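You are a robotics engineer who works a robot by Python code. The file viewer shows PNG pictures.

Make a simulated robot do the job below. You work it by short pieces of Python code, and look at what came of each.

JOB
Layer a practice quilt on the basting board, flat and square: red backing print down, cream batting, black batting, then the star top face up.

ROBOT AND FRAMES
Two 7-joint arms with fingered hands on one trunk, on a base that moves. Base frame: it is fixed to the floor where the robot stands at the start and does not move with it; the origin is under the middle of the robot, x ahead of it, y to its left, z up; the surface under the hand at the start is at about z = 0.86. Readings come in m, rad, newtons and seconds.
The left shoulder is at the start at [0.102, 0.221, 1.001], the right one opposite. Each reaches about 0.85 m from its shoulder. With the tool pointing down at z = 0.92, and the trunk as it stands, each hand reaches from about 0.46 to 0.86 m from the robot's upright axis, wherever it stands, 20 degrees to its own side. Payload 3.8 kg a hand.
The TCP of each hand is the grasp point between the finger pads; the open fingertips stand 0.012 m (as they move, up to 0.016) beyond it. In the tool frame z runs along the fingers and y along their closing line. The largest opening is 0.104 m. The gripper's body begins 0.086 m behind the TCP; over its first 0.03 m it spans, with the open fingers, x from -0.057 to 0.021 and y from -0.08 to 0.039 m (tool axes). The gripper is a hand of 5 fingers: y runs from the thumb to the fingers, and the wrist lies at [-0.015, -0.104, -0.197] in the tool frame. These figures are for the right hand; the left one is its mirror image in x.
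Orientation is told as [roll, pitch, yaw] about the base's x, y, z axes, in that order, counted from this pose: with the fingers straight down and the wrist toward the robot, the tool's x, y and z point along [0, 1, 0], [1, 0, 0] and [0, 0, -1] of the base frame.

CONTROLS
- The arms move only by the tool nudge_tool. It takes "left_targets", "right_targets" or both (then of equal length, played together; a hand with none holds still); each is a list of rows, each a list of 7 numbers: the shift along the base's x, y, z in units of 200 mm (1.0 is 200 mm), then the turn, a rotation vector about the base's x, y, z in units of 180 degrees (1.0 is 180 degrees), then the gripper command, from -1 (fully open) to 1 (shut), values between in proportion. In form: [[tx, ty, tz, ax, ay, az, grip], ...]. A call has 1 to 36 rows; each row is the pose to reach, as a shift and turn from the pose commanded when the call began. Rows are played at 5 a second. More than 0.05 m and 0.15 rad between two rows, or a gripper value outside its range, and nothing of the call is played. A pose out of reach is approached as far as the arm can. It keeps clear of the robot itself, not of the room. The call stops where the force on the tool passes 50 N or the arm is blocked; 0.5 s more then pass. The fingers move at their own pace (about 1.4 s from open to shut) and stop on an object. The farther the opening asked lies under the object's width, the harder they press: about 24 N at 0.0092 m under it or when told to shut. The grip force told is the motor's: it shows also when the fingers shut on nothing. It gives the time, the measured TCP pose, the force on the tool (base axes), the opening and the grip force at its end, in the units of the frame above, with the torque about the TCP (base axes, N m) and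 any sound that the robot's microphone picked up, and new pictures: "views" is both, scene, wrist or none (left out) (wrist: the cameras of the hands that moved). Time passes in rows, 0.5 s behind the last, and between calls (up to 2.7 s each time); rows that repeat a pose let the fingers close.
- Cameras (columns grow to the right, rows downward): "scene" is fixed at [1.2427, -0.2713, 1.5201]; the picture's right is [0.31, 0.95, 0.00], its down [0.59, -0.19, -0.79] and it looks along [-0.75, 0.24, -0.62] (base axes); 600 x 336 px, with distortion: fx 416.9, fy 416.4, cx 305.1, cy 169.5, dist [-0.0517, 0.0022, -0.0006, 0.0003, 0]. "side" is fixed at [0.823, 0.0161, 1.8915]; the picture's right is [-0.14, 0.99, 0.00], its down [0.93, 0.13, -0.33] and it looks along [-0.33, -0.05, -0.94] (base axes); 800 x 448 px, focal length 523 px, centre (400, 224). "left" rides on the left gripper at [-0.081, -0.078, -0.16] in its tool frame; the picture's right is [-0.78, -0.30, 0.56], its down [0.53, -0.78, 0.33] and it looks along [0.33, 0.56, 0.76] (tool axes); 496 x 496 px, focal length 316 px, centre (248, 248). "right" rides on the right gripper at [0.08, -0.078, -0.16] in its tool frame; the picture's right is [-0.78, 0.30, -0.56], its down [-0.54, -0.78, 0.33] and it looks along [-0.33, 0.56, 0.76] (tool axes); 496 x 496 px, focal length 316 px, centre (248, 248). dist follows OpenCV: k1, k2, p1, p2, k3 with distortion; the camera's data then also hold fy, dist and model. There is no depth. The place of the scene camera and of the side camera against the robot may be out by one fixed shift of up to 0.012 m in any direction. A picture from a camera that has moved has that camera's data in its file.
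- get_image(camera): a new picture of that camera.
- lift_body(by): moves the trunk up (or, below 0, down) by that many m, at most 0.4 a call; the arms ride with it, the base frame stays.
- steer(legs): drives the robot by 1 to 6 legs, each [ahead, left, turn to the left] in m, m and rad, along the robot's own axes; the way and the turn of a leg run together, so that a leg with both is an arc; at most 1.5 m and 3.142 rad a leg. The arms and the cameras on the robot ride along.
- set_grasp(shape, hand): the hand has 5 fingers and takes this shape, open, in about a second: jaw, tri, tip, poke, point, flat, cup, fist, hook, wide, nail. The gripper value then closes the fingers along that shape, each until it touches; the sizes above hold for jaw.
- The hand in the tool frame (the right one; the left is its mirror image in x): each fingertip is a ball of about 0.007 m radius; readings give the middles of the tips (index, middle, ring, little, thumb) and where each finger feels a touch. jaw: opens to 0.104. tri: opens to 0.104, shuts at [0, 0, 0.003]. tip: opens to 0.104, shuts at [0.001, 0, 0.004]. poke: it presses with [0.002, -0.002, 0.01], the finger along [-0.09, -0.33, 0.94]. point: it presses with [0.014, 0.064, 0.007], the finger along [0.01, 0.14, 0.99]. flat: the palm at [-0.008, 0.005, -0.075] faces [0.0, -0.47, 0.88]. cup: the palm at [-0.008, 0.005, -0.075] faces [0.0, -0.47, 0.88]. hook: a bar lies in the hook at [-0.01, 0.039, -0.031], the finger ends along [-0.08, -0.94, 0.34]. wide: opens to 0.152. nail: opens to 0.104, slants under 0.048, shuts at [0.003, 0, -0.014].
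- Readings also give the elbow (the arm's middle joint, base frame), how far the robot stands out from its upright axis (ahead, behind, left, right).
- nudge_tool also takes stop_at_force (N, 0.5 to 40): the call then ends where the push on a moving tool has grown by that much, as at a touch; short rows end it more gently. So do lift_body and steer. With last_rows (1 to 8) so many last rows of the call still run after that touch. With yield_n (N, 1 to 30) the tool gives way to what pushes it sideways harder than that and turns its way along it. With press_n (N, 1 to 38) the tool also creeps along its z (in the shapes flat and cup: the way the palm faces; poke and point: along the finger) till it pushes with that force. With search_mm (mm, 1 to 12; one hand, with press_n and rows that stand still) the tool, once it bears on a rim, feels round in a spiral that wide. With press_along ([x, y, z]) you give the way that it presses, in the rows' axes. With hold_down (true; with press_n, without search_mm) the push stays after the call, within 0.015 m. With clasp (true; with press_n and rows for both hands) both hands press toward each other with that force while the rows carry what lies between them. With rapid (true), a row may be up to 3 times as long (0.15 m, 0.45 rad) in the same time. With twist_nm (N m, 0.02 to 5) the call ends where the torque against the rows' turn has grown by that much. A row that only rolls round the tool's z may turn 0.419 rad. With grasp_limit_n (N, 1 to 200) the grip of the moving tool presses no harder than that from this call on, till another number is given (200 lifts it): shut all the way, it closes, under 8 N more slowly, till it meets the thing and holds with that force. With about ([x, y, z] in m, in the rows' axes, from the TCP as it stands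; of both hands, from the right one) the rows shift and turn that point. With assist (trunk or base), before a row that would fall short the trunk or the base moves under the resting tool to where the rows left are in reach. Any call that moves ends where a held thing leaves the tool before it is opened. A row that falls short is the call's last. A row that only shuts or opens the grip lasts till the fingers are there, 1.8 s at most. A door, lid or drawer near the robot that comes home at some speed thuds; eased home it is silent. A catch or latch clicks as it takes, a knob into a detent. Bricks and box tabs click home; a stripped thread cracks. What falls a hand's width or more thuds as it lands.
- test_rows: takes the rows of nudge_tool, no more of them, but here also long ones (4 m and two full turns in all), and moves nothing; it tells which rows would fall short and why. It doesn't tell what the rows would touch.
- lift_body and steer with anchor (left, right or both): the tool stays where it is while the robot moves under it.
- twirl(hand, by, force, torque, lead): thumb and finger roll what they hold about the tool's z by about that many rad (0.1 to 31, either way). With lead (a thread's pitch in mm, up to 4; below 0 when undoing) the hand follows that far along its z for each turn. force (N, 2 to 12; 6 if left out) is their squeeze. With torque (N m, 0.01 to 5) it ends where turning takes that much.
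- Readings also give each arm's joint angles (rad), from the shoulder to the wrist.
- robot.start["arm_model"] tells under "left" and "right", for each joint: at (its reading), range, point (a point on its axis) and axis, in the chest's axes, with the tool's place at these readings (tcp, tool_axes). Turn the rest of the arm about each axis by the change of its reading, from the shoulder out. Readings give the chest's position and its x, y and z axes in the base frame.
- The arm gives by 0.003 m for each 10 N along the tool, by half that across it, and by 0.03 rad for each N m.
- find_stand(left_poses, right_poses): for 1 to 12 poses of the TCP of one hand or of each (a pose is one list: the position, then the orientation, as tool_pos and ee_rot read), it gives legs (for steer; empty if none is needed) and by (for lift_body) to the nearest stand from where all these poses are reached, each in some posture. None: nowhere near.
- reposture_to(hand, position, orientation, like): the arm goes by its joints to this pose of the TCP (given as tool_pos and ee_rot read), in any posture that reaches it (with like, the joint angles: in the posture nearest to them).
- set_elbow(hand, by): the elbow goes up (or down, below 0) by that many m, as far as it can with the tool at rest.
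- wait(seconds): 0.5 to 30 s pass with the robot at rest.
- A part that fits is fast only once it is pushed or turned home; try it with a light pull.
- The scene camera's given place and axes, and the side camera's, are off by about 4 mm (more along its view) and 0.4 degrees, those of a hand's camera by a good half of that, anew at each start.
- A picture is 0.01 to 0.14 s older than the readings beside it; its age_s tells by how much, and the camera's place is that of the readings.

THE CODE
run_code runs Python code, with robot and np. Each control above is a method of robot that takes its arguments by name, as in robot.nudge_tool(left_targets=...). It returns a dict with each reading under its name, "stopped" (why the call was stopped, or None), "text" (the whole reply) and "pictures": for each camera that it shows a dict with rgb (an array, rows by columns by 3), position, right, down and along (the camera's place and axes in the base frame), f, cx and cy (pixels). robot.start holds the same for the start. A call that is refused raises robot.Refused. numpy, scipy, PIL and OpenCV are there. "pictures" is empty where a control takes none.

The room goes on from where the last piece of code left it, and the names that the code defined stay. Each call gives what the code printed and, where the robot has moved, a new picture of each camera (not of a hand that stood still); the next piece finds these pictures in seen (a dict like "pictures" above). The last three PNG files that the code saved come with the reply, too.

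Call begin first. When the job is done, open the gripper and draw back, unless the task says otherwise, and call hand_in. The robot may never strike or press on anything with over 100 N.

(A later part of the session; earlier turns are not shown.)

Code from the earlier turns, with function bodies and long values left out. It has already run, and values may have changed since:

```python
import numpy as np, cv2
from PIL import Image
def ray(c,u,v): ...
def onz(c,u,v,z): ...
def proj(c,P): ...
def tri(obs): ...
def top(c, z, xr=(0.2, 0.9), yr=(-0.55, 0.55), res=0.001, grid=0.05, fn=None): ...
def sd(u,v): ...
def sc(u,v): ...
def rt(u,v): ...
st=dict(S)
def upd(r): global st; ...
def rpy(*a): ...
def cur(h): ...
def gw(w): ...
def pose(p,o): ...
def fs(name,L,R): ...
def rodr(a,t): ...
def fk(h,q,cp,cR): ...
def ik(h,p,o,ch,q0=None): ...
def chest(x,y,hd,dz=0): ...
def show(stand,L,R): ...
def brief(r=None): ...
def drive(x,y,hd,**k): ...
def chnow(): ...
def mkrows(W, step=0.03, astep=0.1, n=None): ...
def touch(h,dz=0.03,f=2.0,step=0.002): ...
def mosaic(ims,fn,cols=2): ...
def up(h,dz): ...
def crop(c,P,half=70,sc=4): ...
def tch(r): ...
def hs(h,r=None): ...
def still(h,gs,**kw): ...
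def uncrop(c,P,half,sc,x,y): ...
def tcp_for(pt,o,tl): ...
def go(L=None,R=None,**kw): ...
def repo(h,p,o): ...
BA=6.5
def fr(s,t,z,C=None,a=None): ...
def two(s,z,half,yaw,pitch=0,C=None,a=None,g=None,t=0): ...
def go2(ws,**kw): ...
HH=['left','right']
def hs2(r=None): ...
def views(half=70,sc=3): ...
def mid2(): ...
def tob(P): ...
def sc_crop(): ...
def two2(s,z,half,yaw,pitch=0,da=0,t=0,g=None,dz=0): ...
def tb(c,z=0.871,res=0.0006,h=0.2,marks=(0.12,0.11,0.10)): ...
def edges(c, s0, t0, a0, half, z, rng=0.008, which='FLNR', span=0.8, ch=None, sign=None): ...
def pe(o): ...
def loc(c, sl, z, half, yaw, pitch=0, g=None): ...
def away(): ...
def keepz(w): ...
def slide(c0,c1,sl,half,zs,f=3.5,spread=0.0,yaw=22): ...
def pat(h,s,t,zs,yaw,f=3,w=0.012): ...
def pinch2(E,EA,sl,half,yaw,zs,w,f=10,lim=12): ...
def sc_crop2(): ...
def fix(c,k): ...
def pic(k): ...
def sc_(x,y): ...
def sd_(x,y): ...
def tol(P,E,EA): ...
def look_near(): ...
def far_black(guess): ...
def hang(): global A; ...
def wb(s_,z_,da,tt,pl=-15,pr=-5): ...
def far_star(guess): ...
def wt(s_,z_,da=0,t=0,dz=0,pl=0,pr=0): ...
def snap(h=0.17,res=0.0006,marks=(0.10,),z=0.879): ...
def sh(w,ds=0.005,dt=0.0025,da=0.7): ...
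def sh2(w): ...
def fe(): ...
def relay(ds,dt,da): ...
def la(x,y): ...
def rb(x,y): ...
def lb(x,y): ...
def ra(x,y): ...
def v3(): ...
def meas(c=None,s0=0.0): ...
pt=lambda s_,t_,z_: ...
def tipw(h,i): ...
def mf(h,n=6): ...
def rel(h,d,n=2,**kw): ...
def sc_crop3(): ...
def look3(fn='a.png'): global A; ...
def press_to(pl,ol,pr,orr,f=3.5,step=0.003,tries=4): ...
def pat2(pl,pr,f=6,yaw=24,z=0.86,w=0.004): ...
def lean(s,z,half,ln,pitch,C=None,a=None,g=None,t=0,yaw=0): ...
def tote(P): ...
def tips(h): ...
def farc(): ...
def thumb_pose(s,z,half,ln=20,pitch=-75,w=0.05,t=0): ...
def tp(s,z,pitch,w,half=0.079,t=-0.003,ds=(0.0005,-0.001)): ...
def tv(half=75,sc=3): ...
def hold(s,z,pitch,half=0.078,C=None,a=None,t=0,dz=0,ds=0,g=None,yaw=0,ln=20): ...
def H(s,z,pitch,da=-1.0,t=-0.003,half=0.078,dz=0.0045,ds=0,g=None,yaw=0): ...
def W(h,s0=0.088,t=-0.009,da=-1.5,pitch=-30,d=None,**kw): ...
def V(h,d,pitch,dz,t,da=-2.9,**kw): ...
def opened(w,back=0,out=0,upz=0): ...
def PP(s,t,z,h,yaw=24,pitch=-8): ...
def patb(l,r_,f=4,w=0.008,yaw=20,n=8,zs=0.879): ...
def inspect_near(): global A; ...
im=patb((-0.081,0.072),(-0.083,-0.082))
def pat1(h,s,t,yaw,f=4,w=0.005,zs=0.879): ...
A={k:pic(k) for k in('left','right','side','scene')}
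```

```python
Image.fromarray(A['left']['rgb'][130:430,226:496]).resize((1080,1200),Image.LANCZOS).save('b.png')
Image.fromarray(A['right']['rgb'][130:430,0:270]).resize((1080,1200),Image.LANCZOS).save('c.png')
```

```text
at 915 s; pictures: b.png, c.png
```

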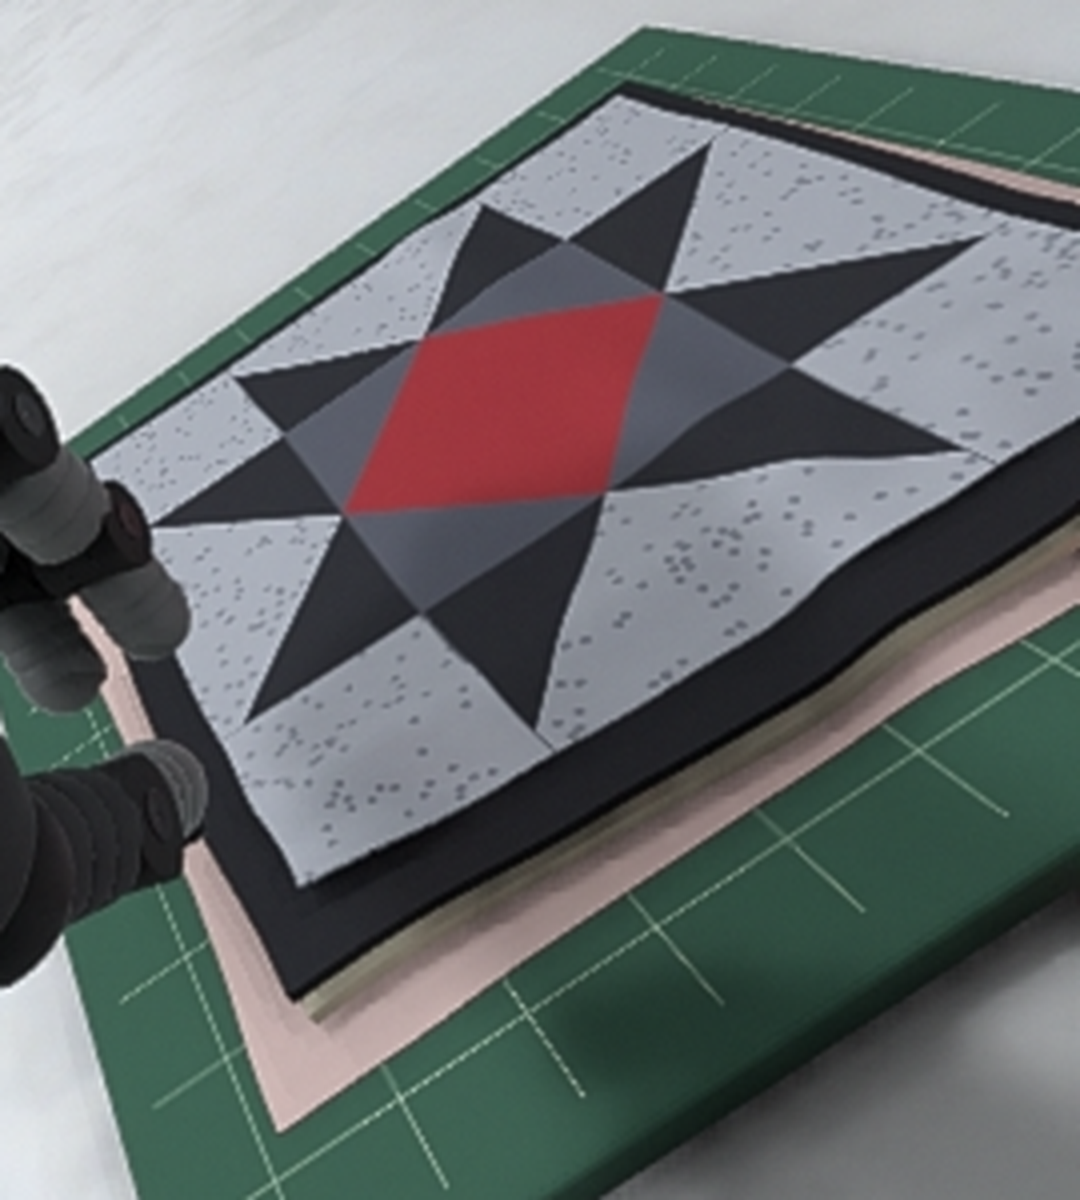

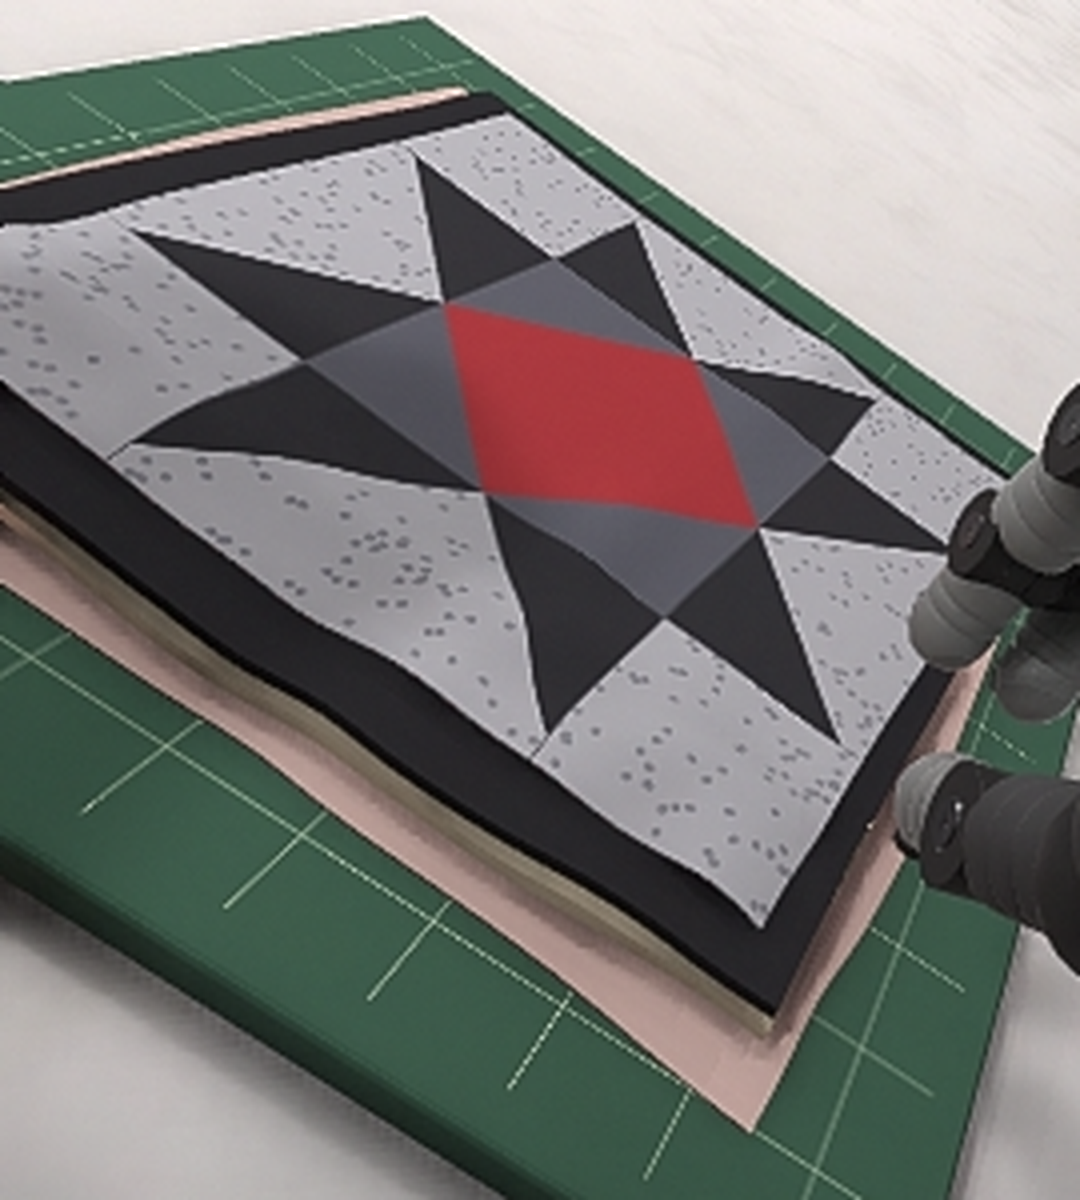

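```python
go2(lean(-0.08,1.03,0.11,8,-15,g=gw(0.03),yaw=15,t=0.03),step=0.015,astep=0.08)
r=drive(-0.06,0.16,-5)
r=still(HH,[-1]*6)
r=upd(robot.wait(seconds=3));brief()
c=pic('side')
print('top  ',end='');pe(edges(c,0.002,-0.003,-1.7,0.099,0.879,rng=0.006,which='FLNR',ch=(-1,-1,-1)))
print('black',end='');pe(edges(c,0.001,-0.002,-1.9,0.109,0.877,rng=0.005,which='FLNR',ch=(1,0,0)))
print('red  ',end='');pe(edges(c,-0.001,0,-1.2,0.118,0.871,rng=0.007,which='FLNR',ch=(-1,0.5,0)))
print('board',end='');pe(edges(c,0,0,0,0.15,0.870,rng=0.006,which='FLNR'))
Image.fromarray(tb(c,0.877,0.0004,0.17,())).save('a.png')
s0=robot.start['pictures']
Image.fromarray(np.vstack([s0['scene']['rgb'],pic('scene')['rgb']])).resize((1050,1176),Image.LANCZOS).save('b.png')
Image.fromarray(np.vstack([s0['side']['rgb'],c['rgb']])).save('c.png')
```

```text
left [0.3858 0.1482 1.0306] [ -4.  -16.4   0.6] F [-0.6, 0.6, -0.5] w 0.0959 gf 0.0 q [0.82, 0.386, -0.904, 2.302, 0.061, -1.89, 1.073] elb [0.1998, 0.4404, 1.0011]
right [ 0.4485 -0.0672  1.03  ] [  3.6 -16.4  31.3] F [-0.9, 0.7, 0.5] w 0.0961 gf 0.0 q [0.609, 0.862, -0.309, 2.002, 1.175, -1.143, -0.009] elb [0.0633, -0.2943, 1.0418]
t 928.2 stopped None base [-0.0594, 0.1547, -0.081] chest [-0.0631, 0.1547, 1.201]
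top  {'F': (0.101, -1.7, 0.0003, 40), 'L': (0.095, -1.9, 0.0004, 34), 'N': (0.0967, -1.9, 0.0005, 37), 'R': (0.1037, -3.0, 0.0004, 37)}
black{'F': (0.1099, -1.6, 0.0003, 41), 'L': (0.1082, -2.4, 0.0005, 34), 'N': (0.1094, -2.2, 0.0009, 38), 'R': (0.1117, -2.4, 0.0004, 39)}
red  {'F': (0.1146, -1.2, 0.0011, 41), 'L': (0.118, -0.3, 0.0009, 41), 'N': (0.1201, -1.2, 0.0007, 37), 'R': (0.1207, -0.4, 0.0004, 33)}
board{'F': (0.1504, 0.4, 0.0004, 41), 'L': (0.15, 0.3, 0.0004, 41), 'N': (0.1502, 0.2, 0.0004, 41), 'R': (0.15, 0.3, 0.0003, 40)}
at 930 s; pictures: scene, right, left, side, a.png, b.png, c.png
```

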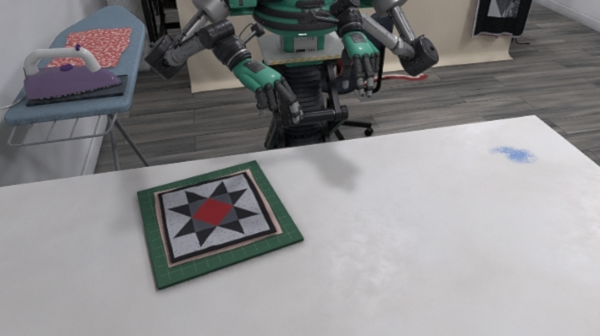

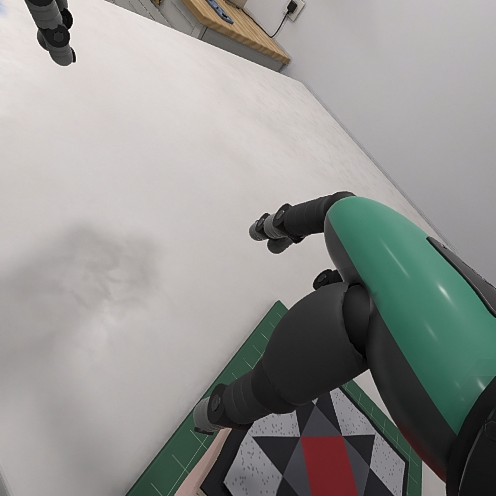

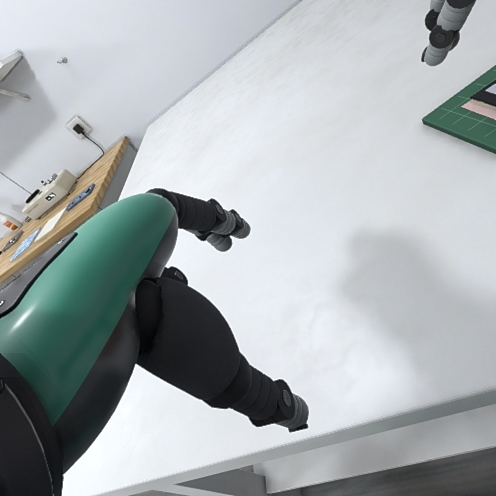

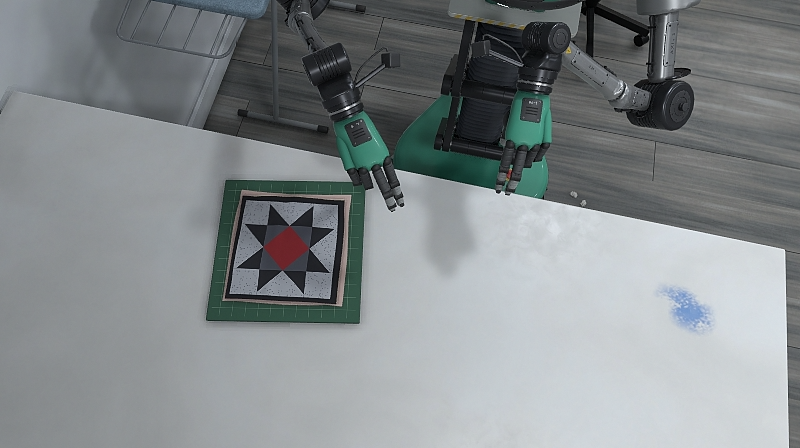

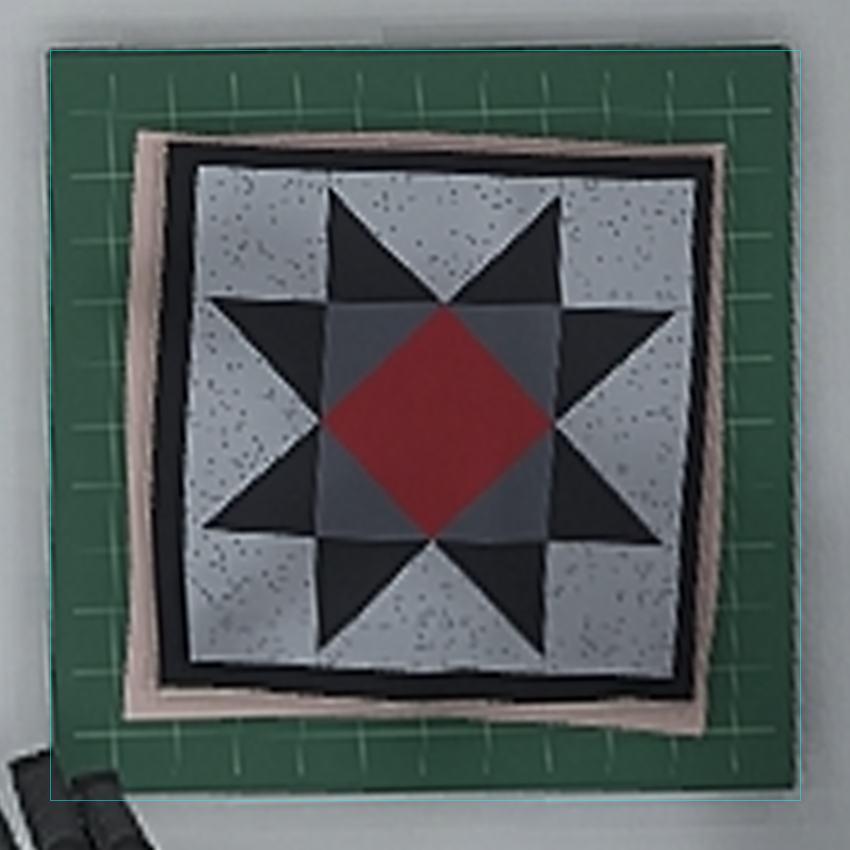

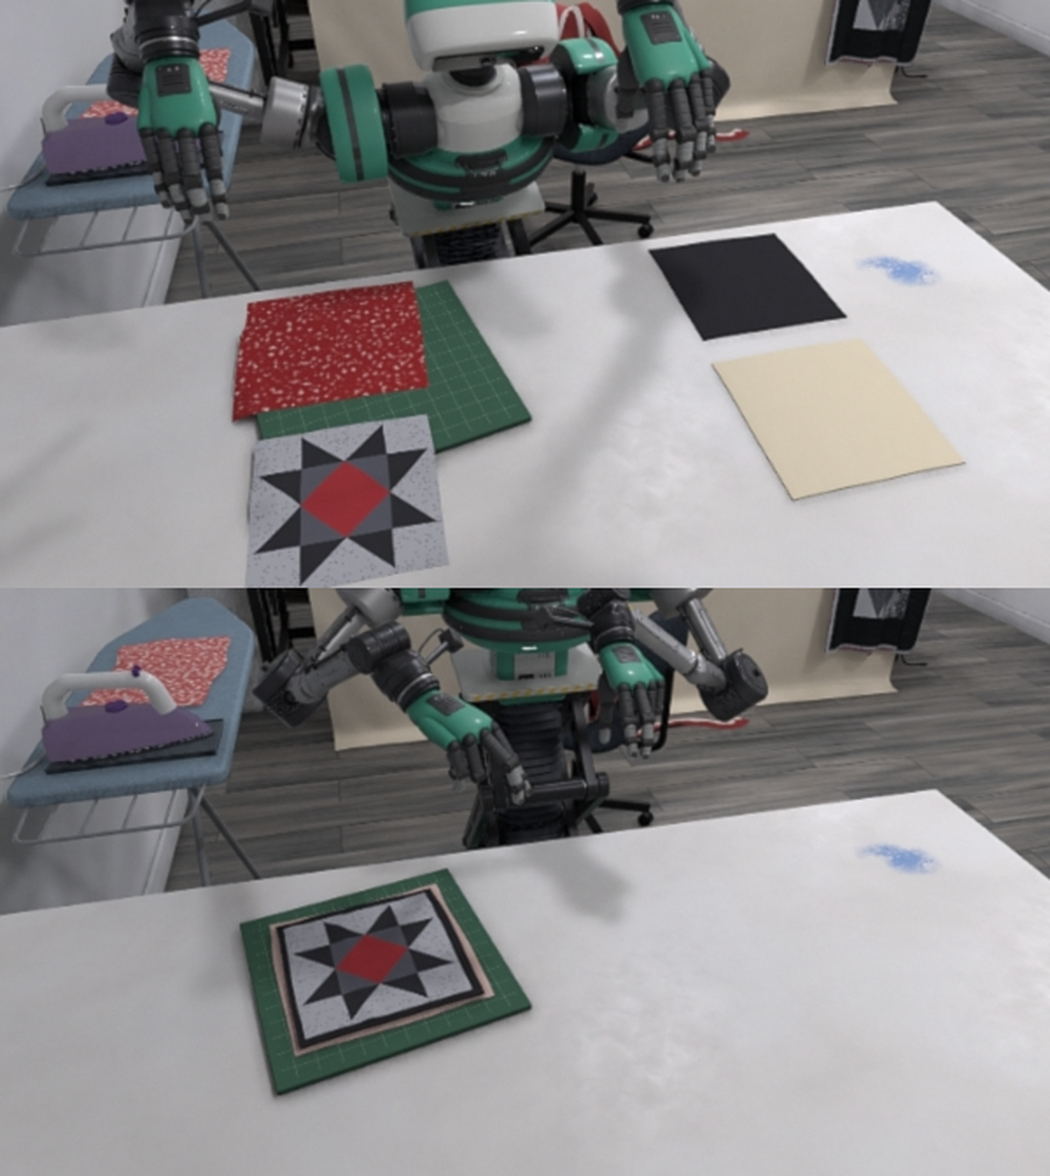

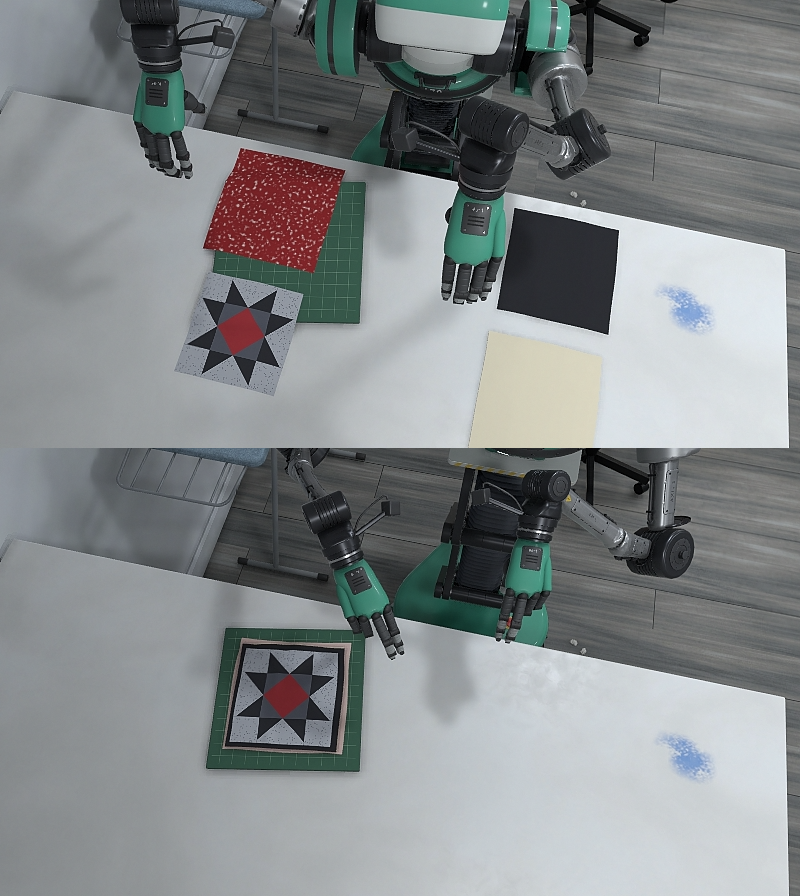

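Request:
hand_in()

```text
Handed in.
```

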